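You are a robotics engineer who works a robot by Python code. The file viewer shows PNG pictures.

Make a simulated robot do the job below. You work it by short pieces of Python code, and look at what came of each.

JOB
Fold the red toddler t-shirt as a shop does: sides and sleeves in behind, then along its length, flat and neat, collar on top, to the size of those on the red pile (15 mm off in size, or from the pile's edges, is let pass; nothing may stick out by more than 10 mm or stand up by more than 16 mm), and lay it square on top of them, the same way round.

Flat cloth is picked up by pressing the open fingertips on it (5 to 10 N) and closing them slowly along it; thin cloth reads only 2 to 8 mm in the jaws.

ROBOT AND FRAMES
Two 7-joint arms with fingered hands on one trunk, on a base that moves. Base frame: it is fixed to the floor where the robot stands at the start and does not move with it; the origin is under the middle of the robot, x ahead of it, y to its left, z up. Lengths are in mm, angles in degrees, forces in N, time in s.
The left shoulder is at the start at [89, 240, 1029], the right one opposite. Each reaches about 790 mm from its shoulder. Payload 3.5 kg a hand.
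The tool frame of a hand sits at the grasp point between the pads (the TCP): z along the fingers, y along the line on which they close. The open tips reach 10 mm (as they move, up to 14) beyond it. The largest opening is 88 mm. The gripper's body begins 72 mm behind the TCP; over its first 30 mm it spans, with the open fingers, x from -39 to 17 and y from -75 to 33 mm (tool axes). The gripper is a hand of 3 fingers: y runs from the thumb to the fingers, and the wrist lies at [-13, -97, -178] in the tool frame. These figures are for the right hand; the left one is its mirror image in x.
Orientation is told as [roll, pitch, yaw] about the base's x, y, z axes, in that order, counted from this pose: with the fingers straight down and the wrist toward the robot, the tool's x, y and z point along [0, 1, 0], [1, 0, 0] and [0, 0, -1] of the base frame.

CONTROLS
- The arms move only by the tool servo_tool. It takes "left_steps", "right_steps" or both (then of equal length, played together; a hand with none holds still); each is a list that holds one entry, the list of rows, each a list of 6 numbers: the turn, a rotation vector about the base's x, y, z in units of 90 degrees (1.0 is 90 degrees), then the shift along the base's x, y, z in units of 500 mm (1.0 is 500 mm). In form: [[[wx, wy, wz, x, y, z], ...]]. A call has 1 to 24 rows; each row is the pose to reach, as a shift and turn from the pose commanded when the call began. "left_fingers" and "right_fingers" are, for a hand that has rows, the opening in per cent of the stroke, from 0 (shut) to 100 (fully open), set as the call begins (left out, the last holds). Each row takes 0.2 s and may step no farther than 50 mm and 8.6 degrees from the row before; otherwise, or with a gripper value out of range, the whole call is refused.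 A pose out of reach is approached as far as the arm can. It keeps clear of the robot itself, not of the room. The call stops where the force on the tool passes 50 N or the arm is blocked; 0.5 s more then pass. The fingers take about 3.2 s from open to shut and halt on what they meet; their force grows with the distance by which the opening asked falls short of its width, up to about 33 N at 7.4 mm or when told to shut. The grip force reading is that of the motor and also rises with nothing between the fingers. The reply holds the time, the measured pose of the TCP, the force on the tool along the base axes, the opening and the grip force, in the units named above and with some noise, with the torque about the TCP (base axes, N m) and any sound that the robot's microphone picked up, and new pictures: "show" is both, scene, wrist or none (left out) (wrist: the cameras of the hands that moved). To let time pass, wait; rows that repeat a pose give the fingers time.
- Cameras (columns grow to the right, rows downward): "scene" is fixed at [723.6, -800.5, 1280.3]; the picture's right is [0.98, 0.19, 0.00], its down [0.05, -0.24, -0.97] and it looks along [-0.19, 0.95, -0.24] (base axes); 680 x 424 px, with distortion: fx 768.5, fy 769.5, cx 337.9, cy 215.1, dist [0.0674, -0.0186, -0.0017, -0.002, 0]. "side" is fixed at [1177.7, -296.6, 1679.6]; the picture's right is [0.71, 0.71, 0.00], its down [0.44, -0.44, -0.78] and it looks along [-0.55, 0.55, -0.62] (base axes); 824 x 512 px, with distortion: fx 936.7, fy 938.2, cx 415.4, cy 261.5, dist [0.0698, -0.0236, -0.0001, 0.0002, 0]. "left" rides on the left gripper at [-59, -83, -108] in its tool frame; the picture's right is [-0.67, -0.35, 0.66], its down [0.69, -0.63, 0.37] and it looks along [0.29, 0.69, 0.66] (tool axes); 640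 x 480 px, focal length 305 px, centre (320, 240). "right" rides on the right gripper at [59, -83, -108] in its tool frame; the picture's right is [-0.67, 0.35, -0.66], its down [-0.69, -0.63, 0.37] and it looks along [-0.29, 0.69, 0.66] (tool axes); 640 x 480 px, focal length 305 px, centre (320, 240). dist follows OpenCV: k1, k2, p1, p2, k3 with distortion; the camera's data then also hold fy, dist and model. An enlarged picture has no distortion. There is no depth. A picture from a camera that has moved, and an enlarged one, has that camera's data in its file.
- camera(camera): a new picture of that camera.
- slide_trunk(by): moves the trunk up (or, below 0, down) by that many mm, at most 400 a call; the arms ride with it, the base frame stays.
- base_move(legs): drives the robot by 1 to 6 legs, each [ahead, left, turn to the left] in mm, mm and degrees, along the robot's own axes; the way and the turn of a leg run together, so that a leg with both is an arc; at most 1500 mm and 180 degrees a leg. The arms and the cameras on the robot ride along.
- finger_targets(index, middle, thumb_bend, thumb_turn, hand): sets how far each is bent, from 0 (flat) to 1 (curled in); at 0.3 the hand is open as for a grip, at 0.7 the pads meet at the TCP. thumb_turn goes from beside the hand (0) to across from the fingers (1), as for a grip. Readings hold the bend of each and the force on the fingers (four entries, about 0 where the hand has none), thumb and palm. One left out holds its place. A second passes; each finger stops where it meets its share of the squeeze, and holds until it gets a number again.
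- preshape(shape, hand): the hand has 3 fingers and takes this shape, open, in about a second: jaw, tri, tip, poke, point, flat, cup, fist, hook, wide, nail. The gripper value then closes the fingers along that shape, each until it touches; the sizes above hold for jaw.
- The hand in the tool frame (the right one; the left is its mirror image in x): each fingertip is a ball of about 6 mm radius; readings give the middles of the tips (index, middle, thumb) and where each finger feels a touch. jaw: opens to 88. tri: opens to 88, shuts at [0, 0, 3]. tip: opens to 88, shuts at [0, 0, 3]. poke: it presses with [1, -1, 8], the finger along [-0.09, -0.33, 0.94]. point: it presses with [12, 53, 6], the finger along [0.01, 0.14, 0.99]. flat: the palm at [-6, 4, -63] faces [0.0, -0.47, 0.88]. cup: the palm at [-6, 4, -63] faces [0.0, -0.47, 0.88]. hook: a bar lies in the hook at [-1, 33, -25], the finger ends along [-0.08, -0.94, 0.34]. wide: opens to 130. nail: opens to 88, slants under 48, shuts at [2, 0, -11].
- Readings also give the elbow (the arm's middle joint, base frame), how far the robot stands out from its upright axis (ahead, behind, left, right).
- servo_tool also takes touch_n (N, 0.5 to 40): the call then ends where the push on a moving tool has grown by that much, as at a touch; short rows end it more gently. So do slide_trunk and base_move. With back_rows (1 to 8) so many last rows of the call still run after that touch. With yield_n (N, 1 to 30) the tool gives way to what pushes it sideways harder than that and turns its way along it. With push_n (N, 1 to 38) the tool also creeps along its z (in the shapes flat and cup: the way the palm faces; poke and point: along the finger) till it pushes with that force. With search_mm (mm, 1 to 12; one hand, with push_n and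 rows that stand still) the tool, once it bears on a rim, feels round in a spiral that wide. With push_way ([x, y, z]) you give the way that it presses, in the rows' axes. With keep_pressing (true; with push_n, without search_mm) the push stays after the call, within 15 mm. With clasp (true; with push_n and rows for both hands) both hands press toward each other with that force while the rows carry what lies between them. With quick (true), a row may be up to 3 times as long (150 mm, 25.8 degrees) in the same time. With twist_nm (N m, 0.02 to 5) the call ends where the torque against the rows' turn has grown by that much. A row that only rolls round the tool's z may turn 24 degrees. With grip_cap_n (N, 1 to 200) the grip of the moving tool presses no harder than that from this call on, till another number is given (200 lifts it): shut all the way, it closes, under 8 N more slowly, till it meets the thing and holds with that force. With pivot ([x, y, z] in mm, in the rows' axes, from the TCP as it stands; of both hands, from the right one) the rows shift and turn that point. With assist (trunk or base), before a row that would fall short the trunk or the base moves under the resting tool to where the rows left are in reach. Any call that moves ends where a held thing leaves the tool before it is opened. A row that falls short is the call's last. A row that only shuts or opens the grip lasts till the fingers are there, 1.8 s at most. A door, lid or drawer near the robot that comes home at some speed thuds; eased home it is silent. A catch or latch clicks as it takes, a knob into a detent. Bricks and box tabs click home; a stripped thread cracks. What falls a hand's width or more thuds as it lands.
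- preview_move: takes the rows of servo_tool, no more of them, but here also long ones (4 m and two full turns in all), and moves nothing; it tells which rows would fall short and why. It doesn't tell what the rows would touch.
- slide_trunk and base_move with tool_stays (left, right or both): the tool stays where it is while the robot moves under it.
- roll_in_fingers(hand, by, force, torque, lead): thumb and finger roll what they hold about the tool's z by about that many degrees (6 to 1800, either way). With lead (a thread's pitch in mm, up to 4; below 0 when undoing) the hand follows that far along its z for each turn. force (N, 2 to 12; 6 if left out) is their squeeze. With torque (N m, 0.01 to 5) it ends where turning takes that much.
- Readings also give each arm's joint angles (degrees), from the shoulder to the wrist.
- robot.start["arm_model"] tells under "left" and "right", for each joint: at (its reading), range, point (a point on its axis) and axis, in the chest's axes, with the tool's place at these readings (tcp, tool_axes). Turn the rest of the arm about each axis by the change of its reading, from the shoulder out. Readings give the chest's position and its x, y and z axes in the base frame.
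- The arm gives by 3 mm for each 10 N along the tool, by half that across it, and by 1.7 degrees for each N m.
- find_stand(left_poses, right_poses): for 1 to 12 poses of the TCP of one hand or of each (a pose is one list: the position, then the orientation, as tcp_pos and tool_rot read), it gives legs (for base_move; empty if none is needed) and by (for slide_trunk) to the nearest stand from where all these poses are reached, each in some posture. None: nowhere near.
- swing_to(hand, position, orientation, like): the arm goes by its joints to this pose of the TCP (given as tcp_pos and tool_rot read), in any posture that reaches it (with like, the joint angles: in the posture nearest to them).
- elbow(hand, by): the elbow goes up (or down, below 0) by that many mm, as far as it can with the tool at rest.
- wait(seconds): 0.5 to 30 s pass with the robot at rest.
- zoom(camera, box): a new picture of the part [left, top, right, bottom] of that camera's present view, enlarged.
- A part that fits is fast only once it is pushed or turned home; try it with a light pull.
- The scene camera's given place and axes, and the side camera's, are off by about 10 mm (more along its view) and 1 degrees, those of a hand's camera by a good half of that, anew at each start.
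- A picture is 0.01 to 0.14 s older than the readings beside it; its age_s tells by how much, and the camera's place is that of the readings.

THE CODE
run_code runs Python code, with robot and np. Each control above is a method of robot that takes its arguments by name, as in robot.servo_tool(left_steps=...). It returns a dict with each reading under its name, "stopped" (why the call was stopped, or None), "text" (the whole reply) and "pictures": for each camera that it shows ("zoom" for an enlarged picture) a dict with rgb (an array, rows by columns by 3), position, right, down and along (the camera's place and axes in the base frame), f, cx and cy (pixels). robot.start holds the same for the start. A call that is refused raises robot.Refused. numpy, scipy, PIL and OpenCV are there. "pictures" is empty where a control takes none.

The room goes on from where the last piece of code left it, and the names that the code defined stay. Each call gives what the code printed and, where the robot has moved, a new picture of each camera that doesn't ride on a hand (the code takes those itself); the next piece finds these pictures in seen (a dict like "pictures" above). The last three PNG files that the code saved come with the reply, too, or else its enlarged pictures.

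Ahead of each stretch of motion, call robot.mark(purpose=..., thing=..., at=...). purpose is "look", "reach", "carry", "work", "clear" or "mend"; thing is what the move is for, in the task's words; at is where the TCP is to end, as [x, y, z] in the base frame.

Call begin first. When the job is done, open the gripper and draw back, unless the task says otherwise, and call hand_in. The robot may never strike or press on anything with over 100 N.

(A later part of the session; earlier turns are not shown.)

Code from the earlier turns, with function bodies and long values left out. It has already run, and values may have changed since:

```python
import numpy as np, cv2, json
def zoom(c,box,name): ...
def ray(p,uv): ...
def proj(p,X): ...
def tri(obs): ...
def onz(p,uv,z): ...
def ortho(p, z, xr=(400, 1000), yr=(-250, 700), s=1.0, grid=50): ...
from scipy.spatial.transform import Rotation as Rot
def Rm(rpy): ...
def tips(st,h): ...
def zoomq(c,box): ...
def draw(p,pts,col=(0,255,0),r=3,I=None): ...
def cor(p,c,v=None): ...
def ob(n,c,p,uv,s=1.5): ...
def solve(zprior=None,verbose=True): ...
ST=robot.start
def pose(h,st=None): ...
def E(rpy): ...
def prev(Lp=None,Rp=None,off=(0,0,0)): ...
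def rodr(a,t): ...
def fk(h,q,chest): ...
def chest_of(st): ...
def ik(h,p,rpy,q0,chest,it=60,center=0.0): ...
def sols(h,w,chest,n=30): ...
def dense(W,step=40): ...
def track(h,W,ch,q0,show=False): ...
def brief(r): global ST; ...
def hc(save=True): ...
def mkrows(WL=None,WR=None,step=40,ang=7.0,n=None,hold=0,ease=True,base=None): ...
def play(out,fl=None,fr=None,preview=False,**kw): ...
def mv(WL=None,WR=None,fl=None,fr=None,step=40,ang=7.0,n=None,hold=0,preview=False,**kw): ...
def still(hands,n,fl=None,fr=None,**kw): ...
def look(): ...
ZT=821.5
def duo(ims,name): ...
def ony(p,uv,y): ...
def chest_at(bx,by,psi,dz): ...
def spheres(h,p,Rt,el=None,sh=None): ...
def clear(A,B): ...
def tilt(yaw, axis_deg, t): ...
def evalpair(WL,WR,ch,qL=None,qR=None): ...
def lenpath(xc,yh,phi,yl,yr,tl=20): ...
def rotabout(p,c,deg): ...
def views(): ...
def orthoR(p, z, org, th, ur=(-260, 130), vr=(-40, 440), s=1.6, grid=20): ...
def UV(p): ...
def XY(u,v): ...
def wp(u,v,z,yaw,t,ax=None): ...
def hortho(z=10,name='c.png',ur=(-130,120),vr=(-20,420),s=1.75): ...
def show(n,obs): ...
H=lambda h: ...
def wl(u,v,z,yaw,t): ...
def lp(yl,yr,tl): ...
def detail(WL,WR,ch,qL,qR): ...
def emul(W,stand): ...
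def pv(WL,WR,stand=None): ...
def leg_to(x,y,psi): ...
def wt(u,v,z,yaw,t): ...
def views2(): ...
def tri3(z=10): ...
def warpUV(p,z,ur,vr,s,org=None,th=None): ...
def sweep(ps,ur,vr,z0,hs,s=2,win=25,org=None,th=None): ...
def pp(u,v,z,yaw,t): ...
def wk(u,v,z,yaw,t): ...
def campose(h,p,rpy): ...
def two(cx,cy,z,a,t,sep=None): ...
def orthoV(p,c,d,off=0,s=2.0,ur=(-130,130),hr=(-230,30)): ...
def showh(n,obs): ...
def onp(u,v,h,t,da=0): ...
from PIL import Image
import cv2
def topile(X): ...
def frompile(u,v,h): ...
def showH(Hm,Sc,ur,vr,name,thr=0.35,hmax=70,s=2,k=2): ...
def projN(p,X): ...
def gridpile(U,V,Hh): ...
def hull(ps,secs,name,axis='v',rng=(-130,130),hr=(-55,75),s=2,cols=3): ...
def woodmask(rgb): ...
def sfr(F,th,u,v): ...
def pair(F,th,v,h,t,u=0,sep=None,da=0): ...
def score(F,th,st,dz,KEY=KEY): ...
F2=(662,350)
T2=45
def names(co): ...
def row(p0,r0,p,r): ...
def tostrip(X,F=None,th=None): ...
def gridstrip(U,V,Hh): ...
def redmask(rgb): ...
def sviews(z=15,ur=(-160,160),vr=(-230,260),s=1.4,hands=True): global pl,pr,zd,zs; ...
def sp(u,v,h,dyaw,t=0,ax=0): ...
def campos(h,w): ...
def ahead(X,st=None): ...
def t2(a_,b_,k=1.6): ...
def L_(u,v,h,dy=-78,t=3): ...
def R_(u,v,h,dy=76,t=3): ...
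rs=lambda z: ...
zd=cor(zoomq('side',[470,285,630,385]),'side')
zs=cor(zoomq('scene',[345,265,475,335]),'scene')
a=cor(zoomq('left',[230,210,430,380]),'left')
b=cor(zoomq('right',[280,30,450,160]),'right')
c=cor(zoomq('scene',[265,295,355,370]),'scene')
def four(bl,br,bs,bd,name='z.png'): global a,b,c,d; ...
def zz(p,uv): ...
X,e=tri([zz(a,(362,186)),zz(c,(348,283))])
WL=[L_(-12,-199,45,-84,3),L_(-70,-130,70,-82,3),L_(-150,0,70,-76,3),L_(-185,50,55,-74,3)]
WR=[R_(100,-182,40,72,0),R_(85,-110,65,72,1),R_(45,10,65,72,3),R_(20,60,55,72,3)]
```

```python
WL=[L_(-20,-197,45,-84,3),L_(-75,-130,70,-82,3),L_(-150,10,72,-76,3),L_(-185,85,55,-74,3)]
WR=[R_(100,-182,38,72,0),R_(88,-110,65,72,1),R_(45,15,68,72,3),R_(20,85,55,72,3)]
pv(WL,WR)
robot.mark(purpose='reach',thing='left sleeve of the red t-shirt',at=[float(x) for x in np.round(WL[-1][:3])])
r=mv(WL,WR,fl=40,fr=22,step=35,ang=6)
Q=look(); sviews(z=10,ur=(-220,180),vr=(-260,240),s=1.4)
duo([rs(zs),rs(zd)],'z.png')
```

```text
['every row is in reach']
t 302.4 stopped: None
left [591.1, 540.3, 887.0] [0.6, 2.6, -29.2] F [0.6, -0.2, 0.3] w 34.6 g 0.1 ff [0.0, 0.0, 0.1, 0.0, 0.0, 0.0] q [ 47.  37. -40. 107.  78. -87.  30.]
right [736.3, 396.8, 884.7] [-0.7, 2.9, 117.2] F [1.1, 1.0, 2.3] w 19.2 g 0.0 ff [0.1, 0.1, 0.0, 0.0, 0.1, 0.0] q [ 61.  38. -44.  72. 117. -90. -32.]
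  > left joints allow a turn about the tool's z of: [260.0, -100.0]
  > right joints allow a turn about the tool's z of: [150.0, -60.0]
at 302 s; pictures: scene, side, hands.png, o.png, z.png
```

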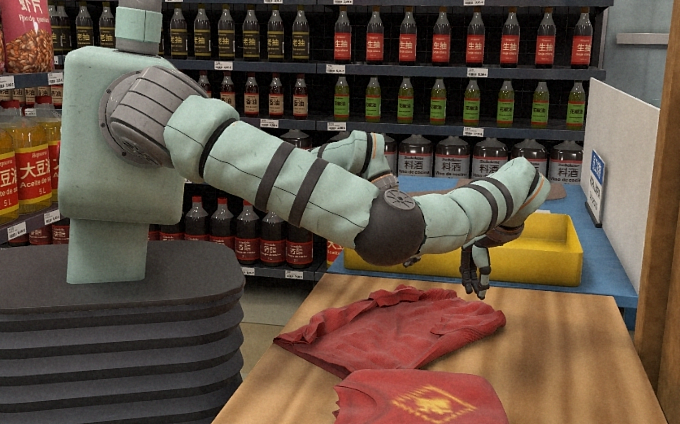

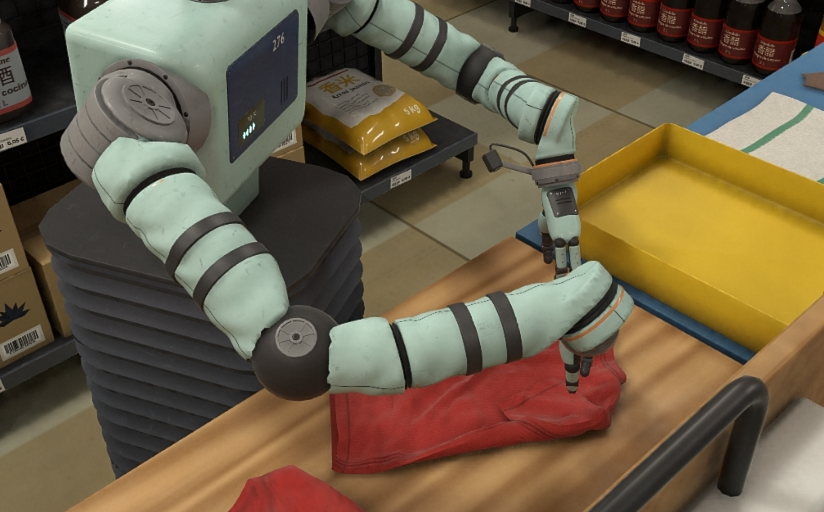

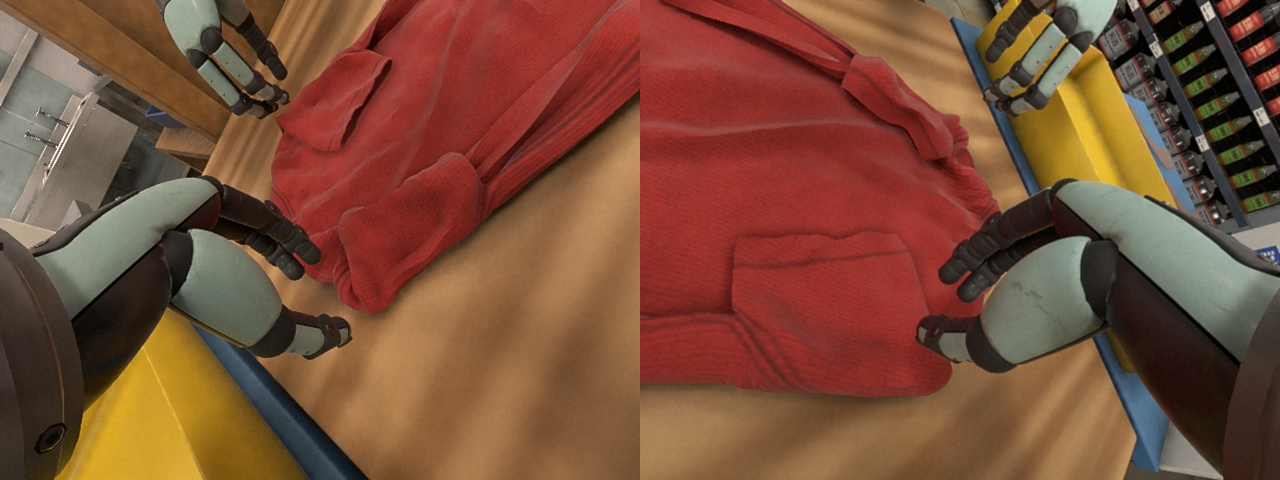

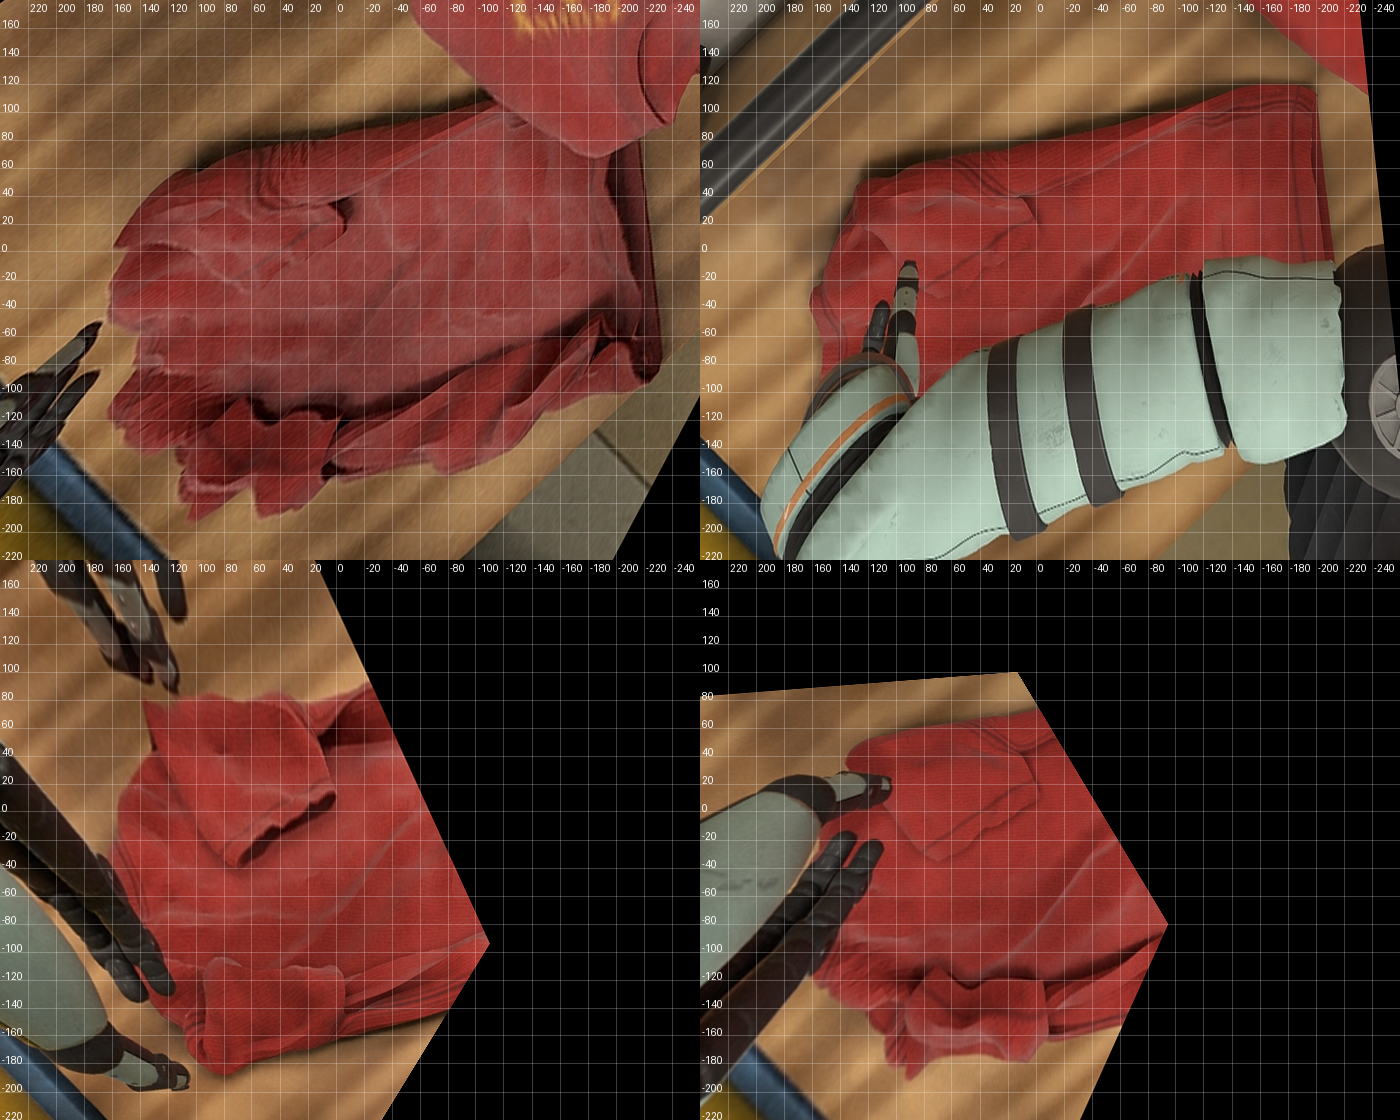

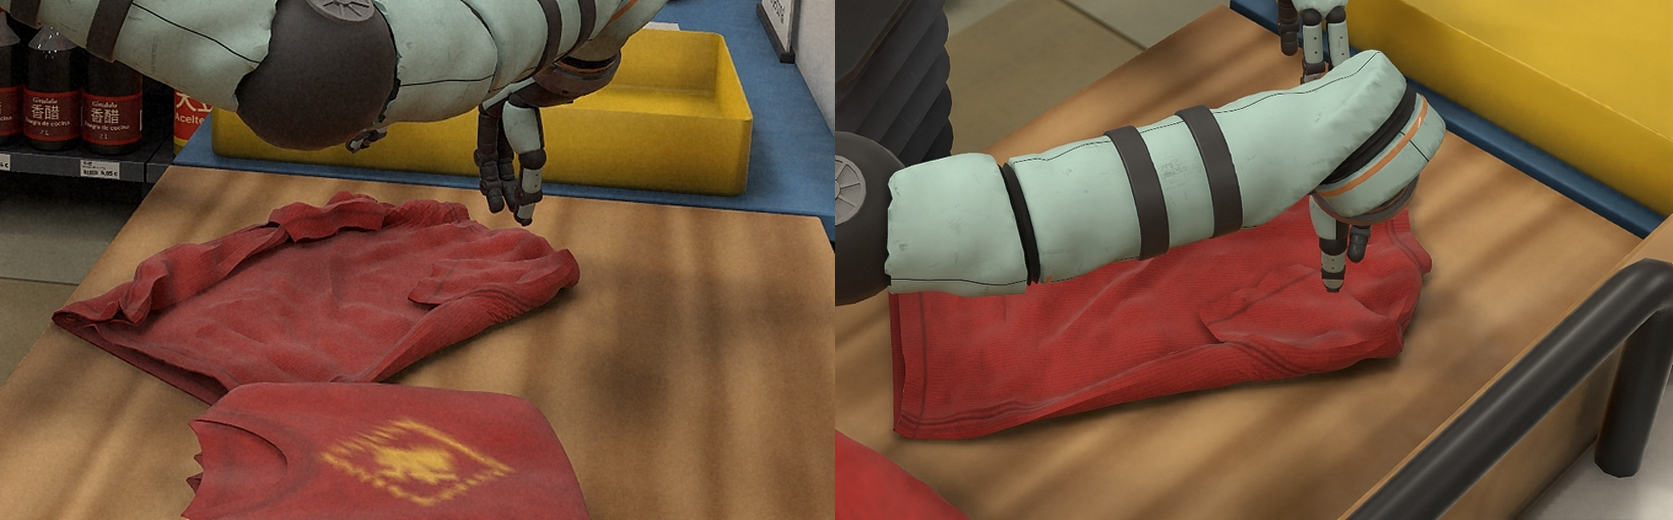

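```python
four([300,130,520,330],[180,40,370,220],[340,275,440,325],[500,280,660,440])
Image.fromarray(np.hstack([cv2.resize(a['rgb'],None,fx=1.5,fy=1.5,interpolation=cv2.INTER_CUBIC),cv2.resize(b['rgb'],None,fx=1.5,fy=1.5,interpolation=cv2.INTER_CUBIC)])).save('zz.png')
print(a['rgb'].shape)
```

```text
(480, 640, 3)
at 302 s; pictures: z.png, zz.png
```

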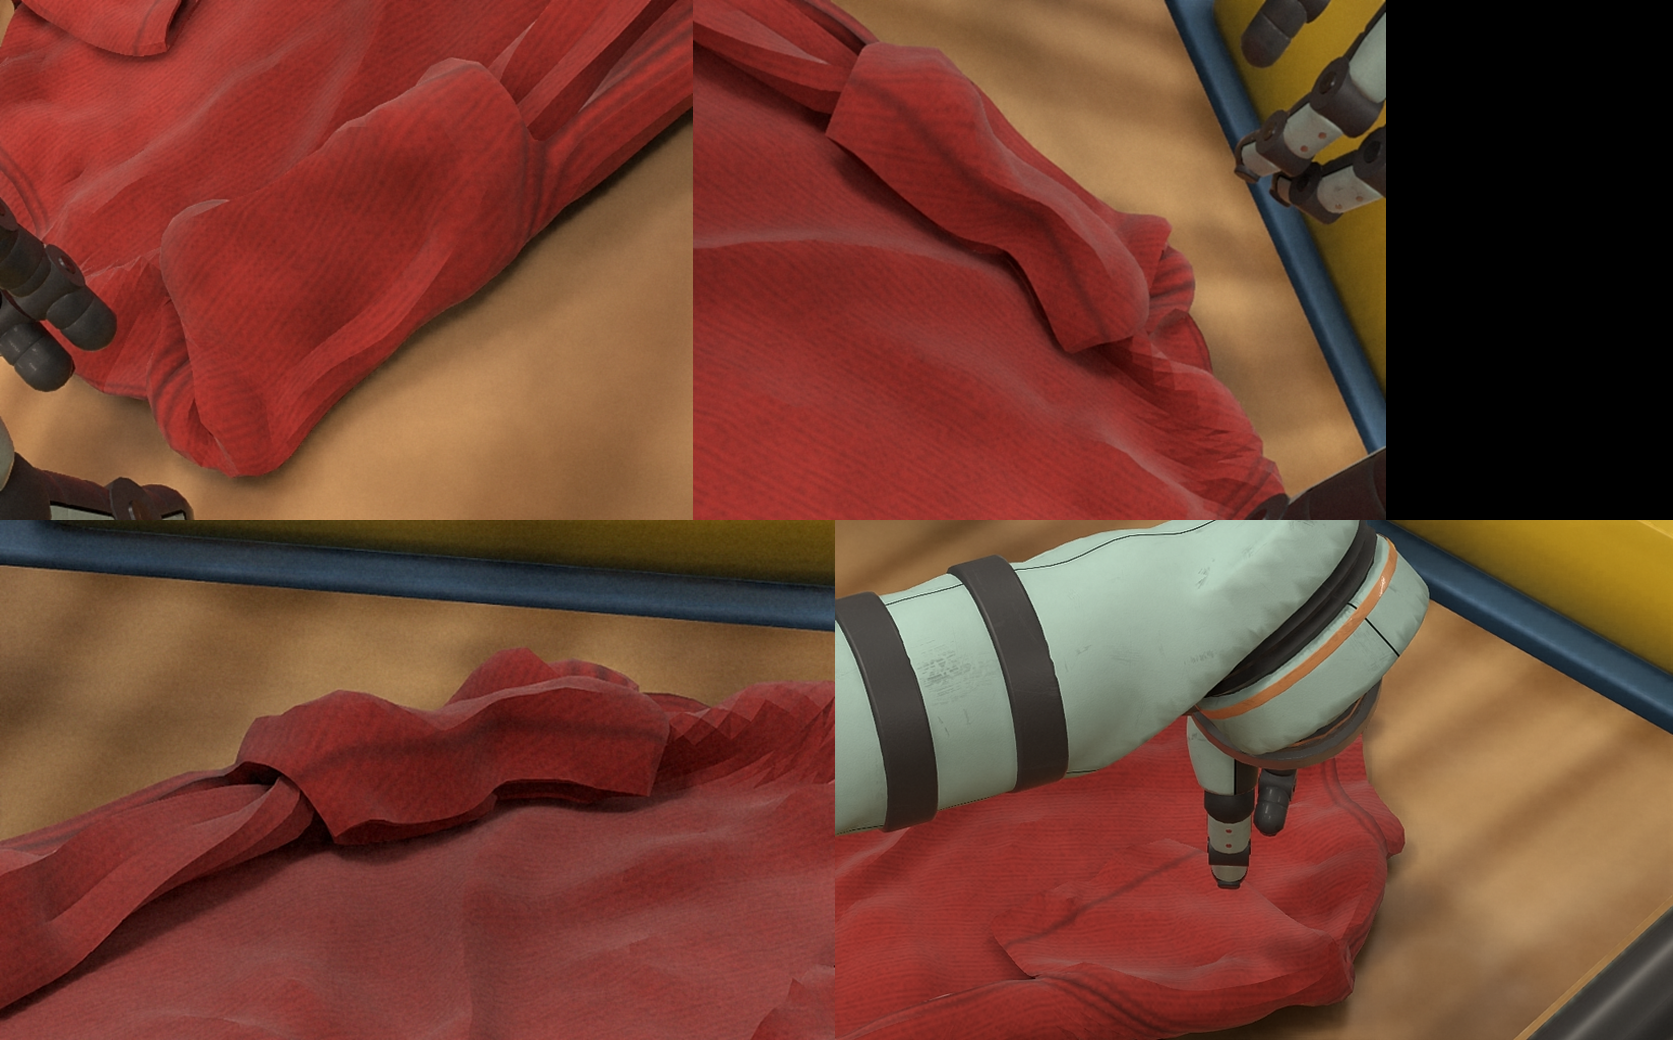

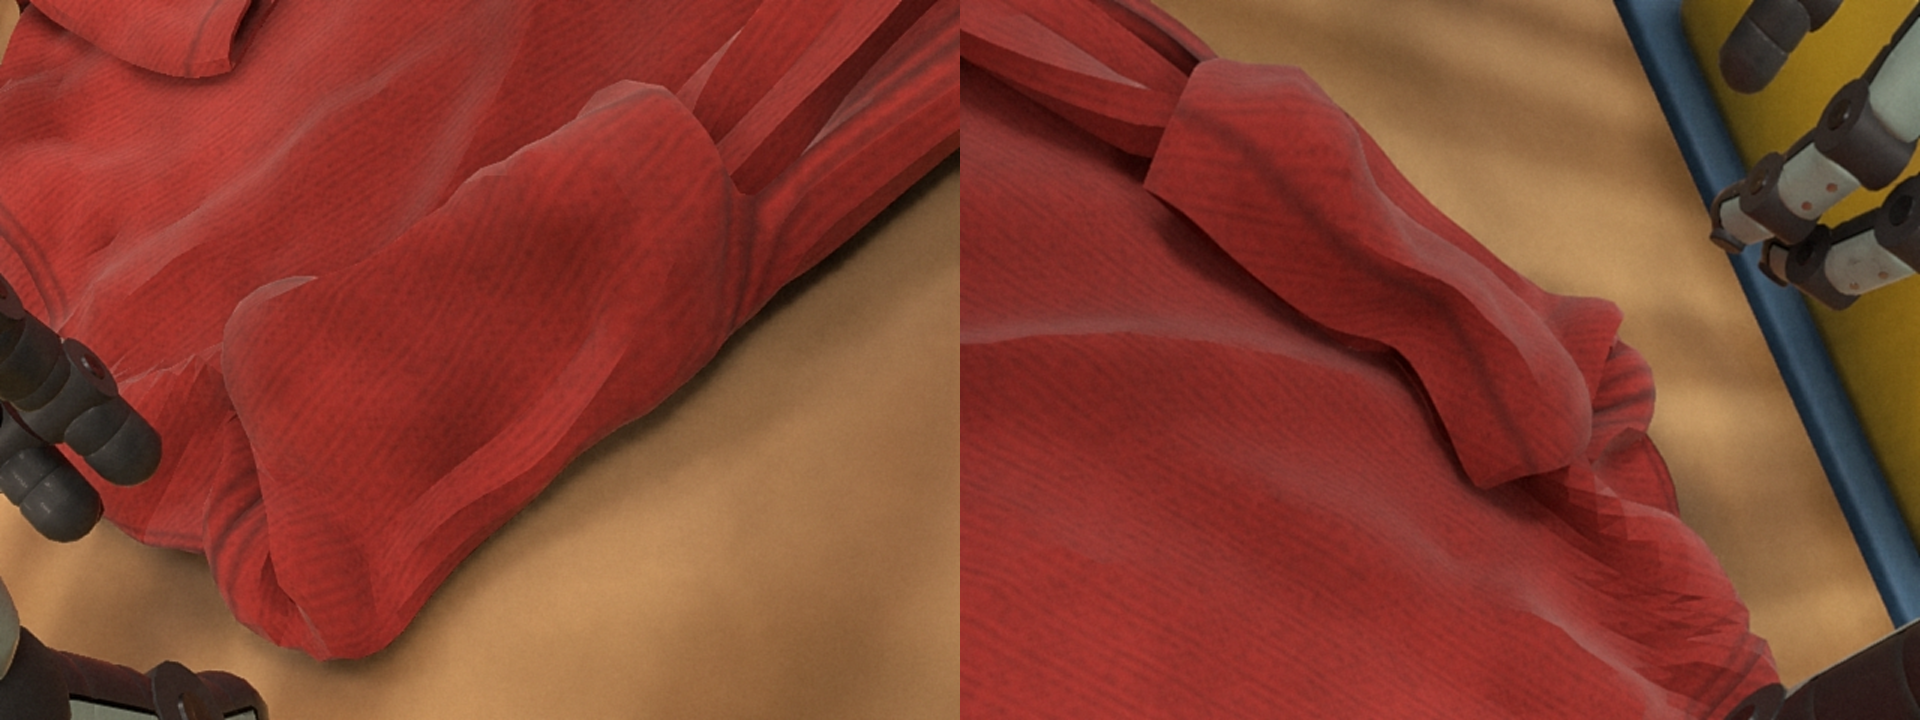

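```python
def tz(lbl,*obs):
    X,e=tri([zz(p,uv) for p,uv in obs]); print(lbl,tostrip(X),e); return X
tz('cuff top corner',(b,(1069-693,352)),(c,(650,795-520)))
tz('cuff lower corner',(b,(826-693,135)),(c,(333,838-520)))
tz('cuff notch',(b,(1005-693,252)),(c,(505,786-520)))
tz('roll top',(b,(1163-693,216)),(c,(527,648-520)))
tz('armpit',(b,(868-693,43)),(a,(535,138)))
# epipolar matching of the cuff edge between right cam and scene
def curve(p,pts,n=200):
    pts=np.array(pts,float); d=np.r_[0,np.cumsum(np.linalg.norm(np.diff(pts,axis=0),axis=1))]
    t=np.linspace(0,d[-1],n); return np.stack([np.interp(t,d,pts[:,0]),np.interp(t,d,pts[:,1])],1)
eb=curve(b,[(133,135),(160,158),(190,190),(230,222),(270,243),(312,252),(335,282),(357,320),(376,352)],12)
ec=curve(c,[(333,318),(370,305),(420,308),(470,296),(495,272),(530,261),(590,263),(620,270),(650,275)],300)
for uv in eb:
    best=min(((sum(tri([zz(b,uv),zz(c,w)])[1]),tuple(w)) for w in ec))
    print(np.round(uv),tostrip(tri([zz(b,uv),zz(c,best[1])])[0]),best[0])
```

```text
cuff top corner [-112.8   75.9    5.3] [1.2, 1.2]
cuff lower corner [-118.2   -3.3    9.6] [1.1, 1.1]
cuff notch [-125.5   47.2    9.1] [1.2, 1.2]
roll top [-164.5   82.9   23.7] [3.0, 3.0]
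armpit [-147.8   -6.4   18.1] [0.9, 0.9]
[133. 135.] [-118.2   -3.3    9.6] 2.2
[156. 155.] [-123.     2.6    6.5] 0.0
[178. 177.] [-118.4    9.3    8.9] 0.0
[200. 198.] [-119.4   16.1    7. ] 0.0
[224. 217.] [-121.7   23.4    4.7] 0.0
[250. 233.] [-124.6   31.1    3.4] 0.0
[278. 245.] [-131.1   39.6    0.4] 0.0
[308. 251.] [-144.2   49.3   -5.6] 0.0
[328. 273.] [-127.    53.9    6.9] 0.0
[345. 299.] [-121.7   60.7    7.6] 0.0
[360. 326.] [-117.8   68.     6.6] 0.0
[376. 352.] [-115.8   76.     4.1] 0.0
at 302 s; pictures: none, as the robot has not moved
```

```python
zl=cor(zoomq('left',[240,20,560,330]),'left'); zr=cor(zoomq('right',[40,30,400,410]),'right'); zsc=cor(zoomq('scene',[330,270,520,360]),'scene')
ur_=(-210,90);vr_=(-60,180)
Hm,Sc=sweep([zl,zr,zsc],ur_,vr_,ZT,np.arange(0,42,1.5),s=2,win=21,org=np.array(F2,float),th=T2)
im=showH(Hm,Sc,ur_,vr_,'h.png',thr=0.2,hmax=40,k=1)
o1=np.array(orthoR(zl,ZT+8,np.array(F2,float),T2,ur_,vr_,2)); o2=np.array(orthoR(zr,ZT+8,np.array(F2,float),T2,ur_,vr_,2))
duo([im,o1,o2],'h.png')
```

```text
at 302 s; pictures: h.png
```

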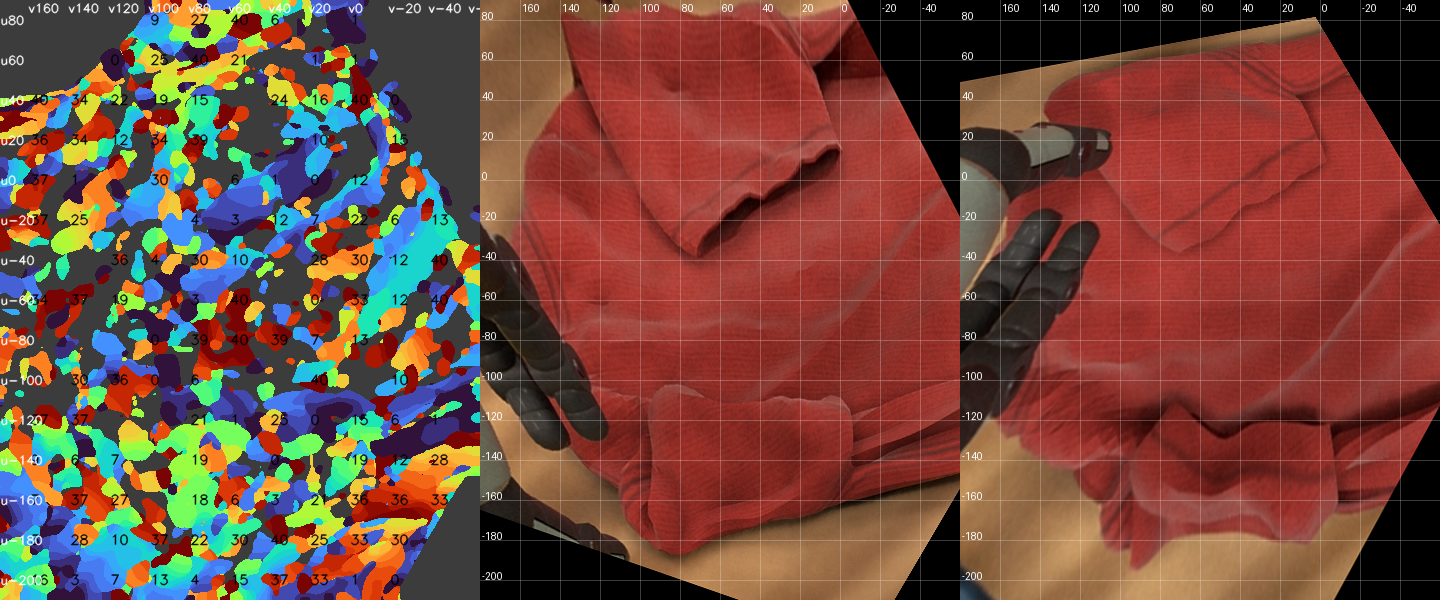

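```python
def Rm_(rpy): return Rot.from_euler('xyz',rpy,degrees=True).as_matrix()@np.array([[0,1,0],[1,0,0],[0,0,-1.]]).T
def tipsw(h,st=None):
    p,o=pose(h,st); return np.array([tostrip(p+Rm_(o)@np.array(x)) for x in (st or ST)[h+'_fingertips']])
print(tipsw('left'),tipsw('right'))
def Ltip(u,v,h,dy,t,loc):
    """left pose that puts tool-frame point loc (ball centre) at strip (u,v), ball underside h above table"""
    w=L_(0,0,0,dy,t); x,y=sfr(F2,T2,u,v); P=np.array([x,y,ZT+h+6])-Rm_(w[3:])@np.array(loc,float); return list(P)+w[3:]
def Rtip(u,v,h,dy,t,loc):
    w=R_(0,0,0,dy,t); x,y=sfr(F2,T2,u,v); P=np.array([x,y,ZT+h+6])-Rm_(w[3:])@np.array(loc,float); return list(P)+w[3:]
locF=[2.3,36,3.2]
WL=[Ltip(-120,62,45,-80,14,locF),Ltip(-102,54,18,-80,18,locF),Ltip(-102,54,6,-80,18,locF),Ltip(-185,40,3.5,-80,18,locF),Ltip(-255,28,3,-80,18,locF)]
WR=[R_(8,79,30,78,0),R_(8,79,12,78,0),R_(8,79,5,78,0),R_(8,79,1.5,78,0),R_(8,79,1.5,78,0)]
pv(WL,WR); detail(WL,WR,chest_of(ST),ST['left_joint angles'],ST['right_joint angles'])
```

```text
[[-160.3   86.6   61.1]
 [-164.5   99.7   61.3]
 [-208.1   78.2   63.3]] [[ 4.1 85.2 59.1]
 [ 8.3 99.3 60.1]
 [35.3 80.8 61.1]]
['every row is in reach']
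[591. 496. 884.] [ 57.  30. -49. 101.  84. -98.  36.] 0 43 [ 314.  324. -116.] | [ 59.  35. -44.  67. 120. -92. -41.] 0 44 | 57
[599. 477. 859.] [ 59.  25. -53.  94.  82. -99.  37.] 0 48 [ 320.  295. -120.] | [ 58.  34. -44.  65. 118. -90. -43.] 0 46 | 39
[599. 477. 847.] [ 58.  24. -53.  93.  80. -98.  36.] 0 47 [ 317.  294. -126.] | [ 58.  33. -44.  64. 118. -90. -44.] 0 46 | 38
[531. 526. 845.] [ 49.  38. -51. 110.  82. -99.  38.] 0 34 [ 282.  369. -136.] | [ 58.  33. -44.  64. 118. -90. -45.] 0 46 | 121
[473. 567. 844.] [ 40.  49. -47. 121.  83. -97.  35.] 0 23 [ 238.  428. -135.] | [ 58.  33. -44.  64. 118. -90. -45.] 0 46 | 192
at 302 s; pictures: scene, side
```

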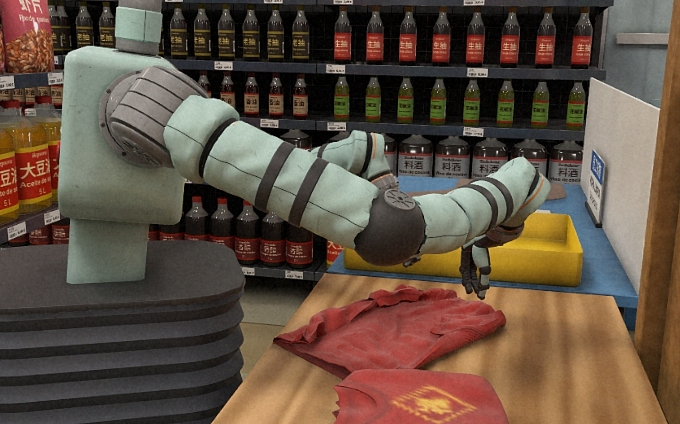

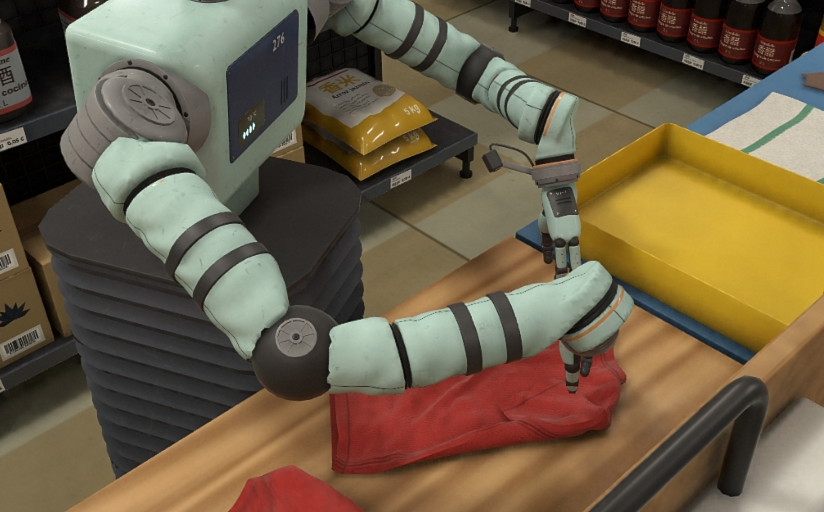

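```python
WL=[Ltip(-125,66,45,-80,13,locF),Ltip(-102,54,20,-80,18,locF),Ltip(-102,54,8,-80,18,locF),Ltip(-103,54,4,-80,18,locF)]
WR=[R_(10,76,30,78,0),R_(8,74,13,78,0),R_(8,74,5,78,0),R_(8,74,2,78,0)]
robot.mark(purpose='mend',thing='left sleeve of the red t-shirt',at=[float(x) for x in np.round(WL[-1][:3])])
r=mv(WL,WR,fl=68,step=14,ang=4)
print(tipsw('left'),tipsw('right'))
Q=look()
four([200,120,460,380],[180,20,440,240],[340,265,470,335],[500,280,660,440])
```

```text
t 304.5 stopped: None
left [598.4, 477.7, 845.5] [3.5, 17.7, -34.4] F [0.6, -1.0, 0.0] w 60.5 g 0.1 ff [0.1, 0.1, 0.0, 0.0, 0.0, 0.0] q [ 58.  25. -54.  94.  80. -98.  37.]
right [720.3, 396.5, 834.4] [-0.2, 0.3, 122.9] F [0.9, 0.5, 2.1] w 19.2 g 0.1 ff [0.1, 0.1, 0.1, 0.0, 0.0, 0.0] q [ 56.  34. -44.  68. 117. -89. -43.]
  > left joints allow a turn about the tool's z of: [90.0, -80.0]
  > right joints allow a turn about the tool's z of: [150.0, -50.0]
[[-102.1   46.4   10.5]
 [-103.3   60.5   10.8]
 [-170.1   38.7   32.4]] [[-7.1 72.2  9.5]
 [-4.2 86.6 10.4]
 [24.5 70.8 10.1]]
at 305 s; pictures: scene, side, tips.png, hands.png, z.png
```

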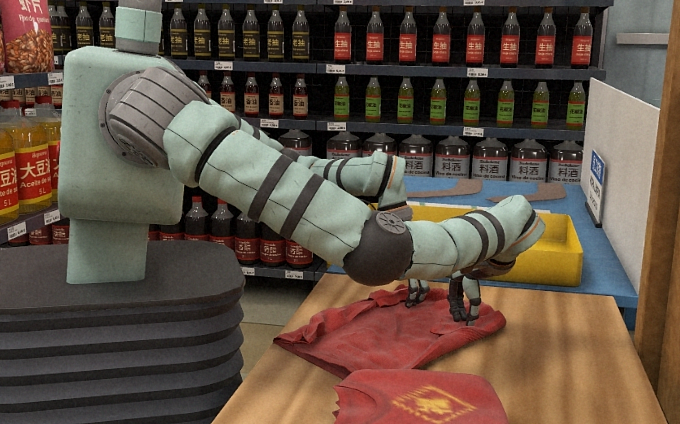

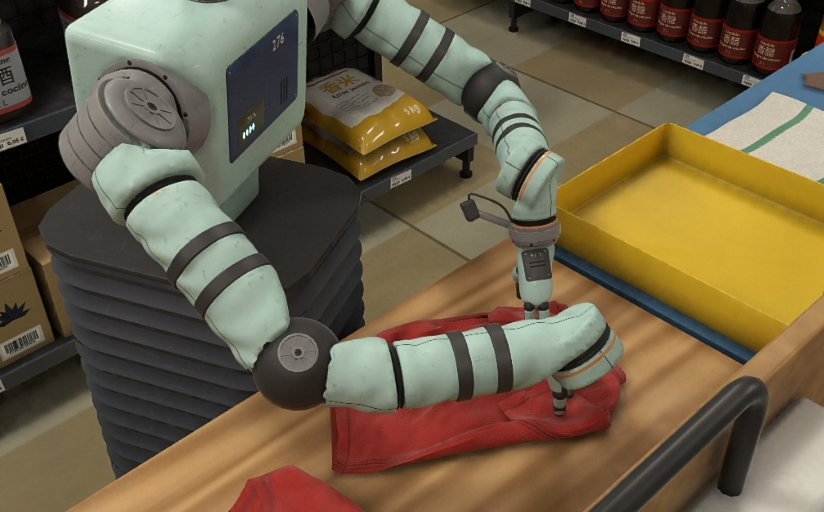

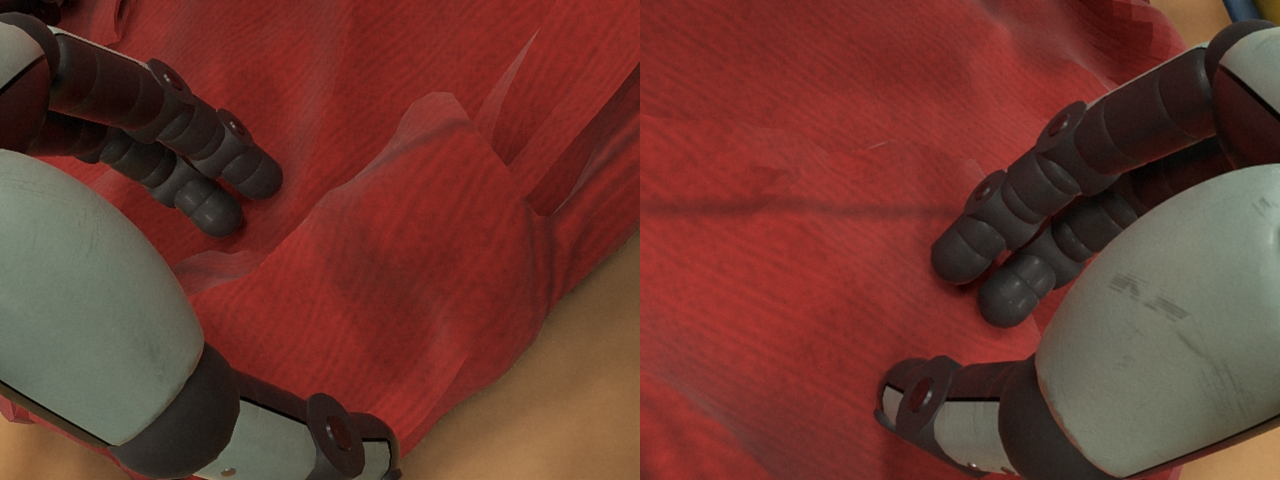

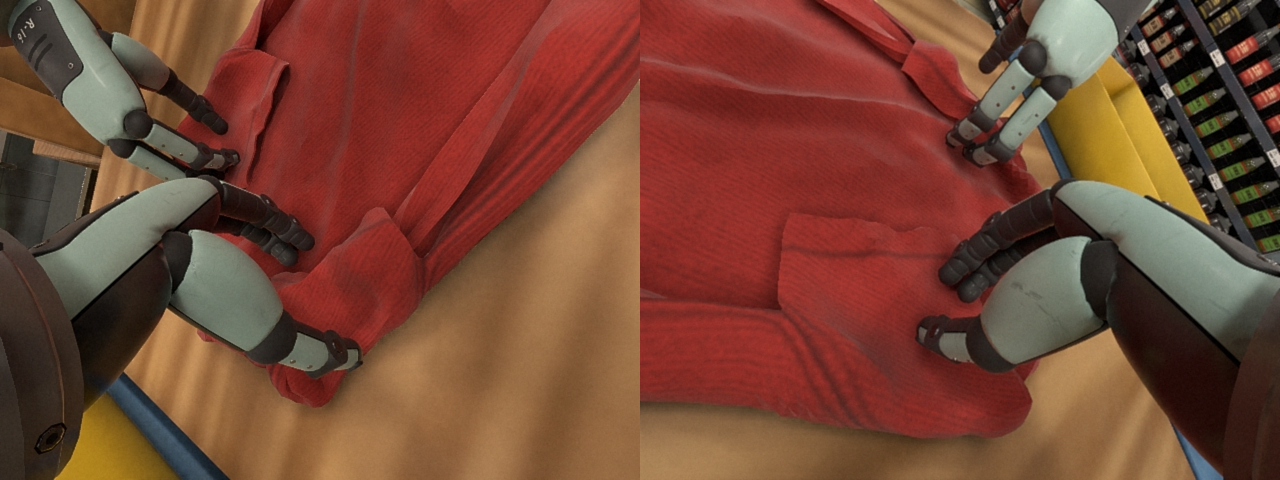

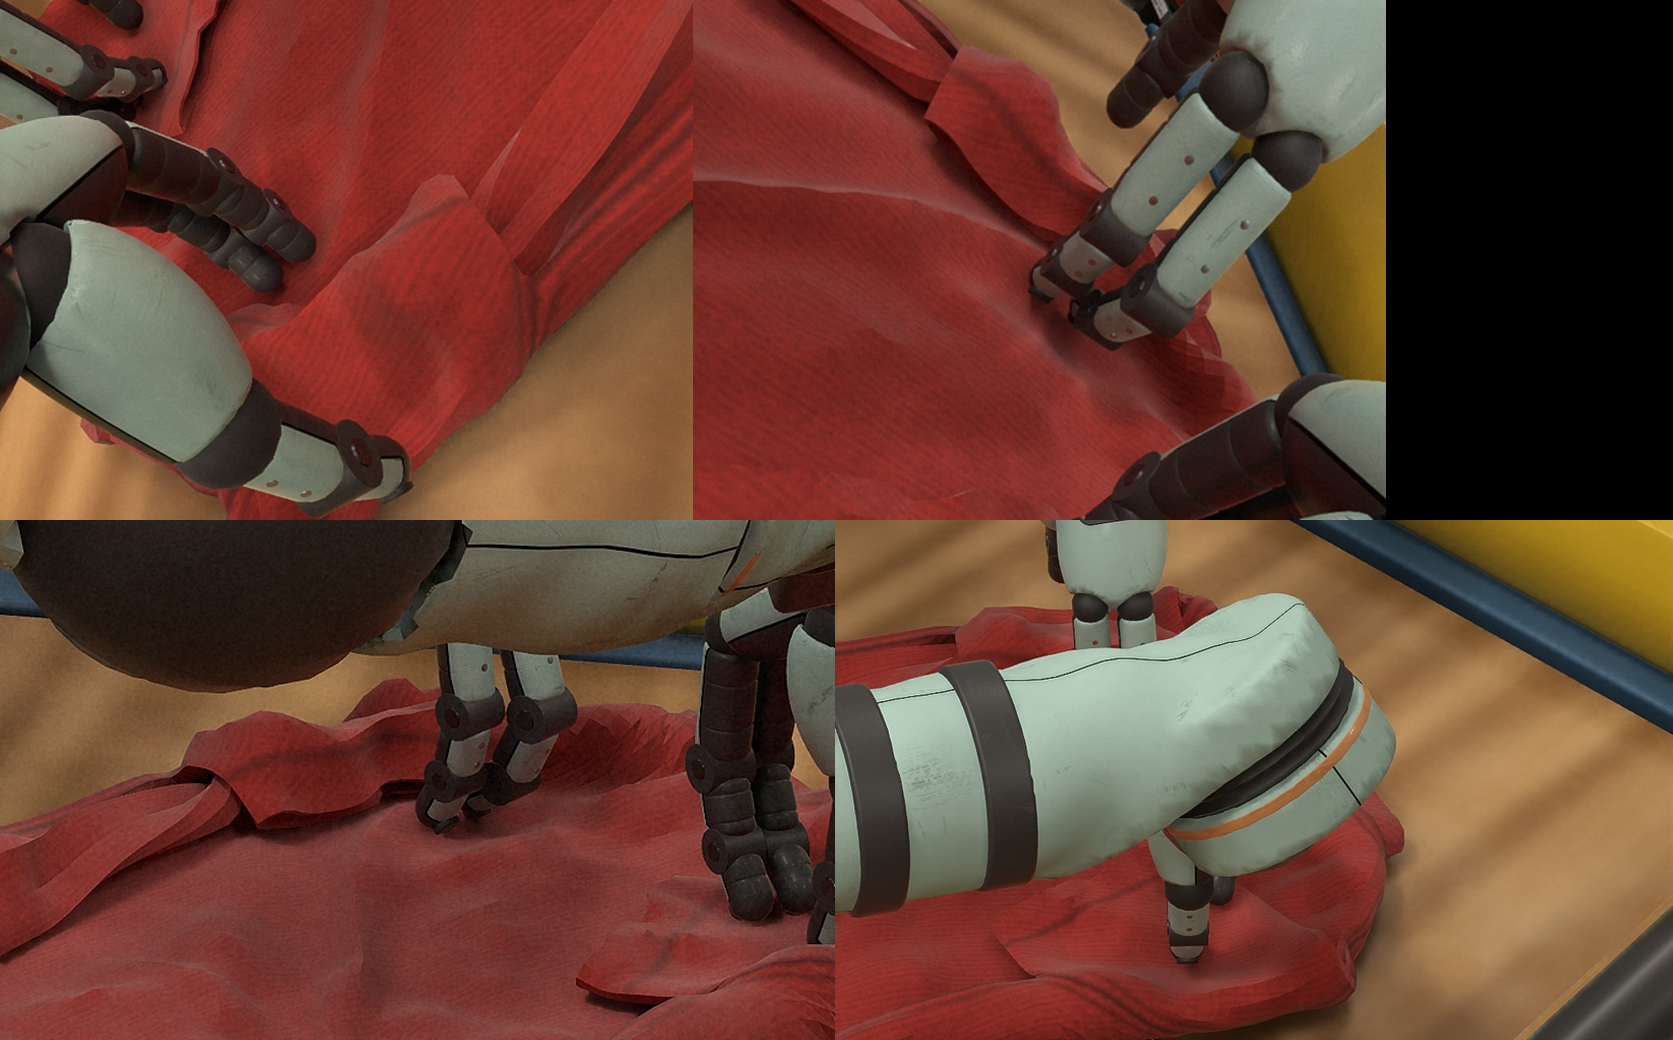

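```python
WL=[Ltip(-103,54,3,-80,18,locF),Ltip(-104,54,2.4,-80,18,locF),Ltip(-112,52.5,2.2,-80,18,locF),Ltip(-120,51,2.2,-80,18,locF),Ltip(-128,50,2.2,-80,18,locF),Ltip(-136,48.5,2.6,-80,18,locF)]
WR=[R_(8,74,1,78,0),R_(8,74,0,78,0)]+[R_(8,74,0,78,0)]*4
r=mv(WL,WR,step=6,ang=4)
print(tipsw('left'),tipsw('right'))
Q=look()
four([200,120,460,380],[180,0,440,220],[340,265,470,335],[480,270,640,400])
```

```text
t 306.5 stopped: None
left [571.4, 497.5, 844.6] [3.5, 17.7, -34.4] F [0.6, -1.4, 0.7] w 60.8 g 0.1 ff [0.1, 0.1, 0.0, 0.1, 0.0, 0.0] q [ 54.  30. -53. 101.  81. -99.  38.]
right [720.5, 397.2, 833.5] [0.0, -0.5, 122.9] F [2.4, -1.0, 7.5] w 19.8 g 0.0 ff [0.0, 0.0, 0.1, 0.0, 0.1, 0.0] q [ 56.  34. -43.  66. 118. -89. -44.]
  > left joints allow a turn about the tool's z of: [120.0, -70.0]
  > right joints allow a turn about the tool's z of: [190.0, -50.0]
[[-134.4   42.1    8.6]
 [-136.4   55.4    9.9]
 [-203.2   33.6   31.5]] [[-8.8 73.4  9. ]
 [-4.6 87.3  9.6]
 [23.9 71.8  9.9]]
at 307 s; pictures: scene, side, tips.png, hands.png, z.png
```

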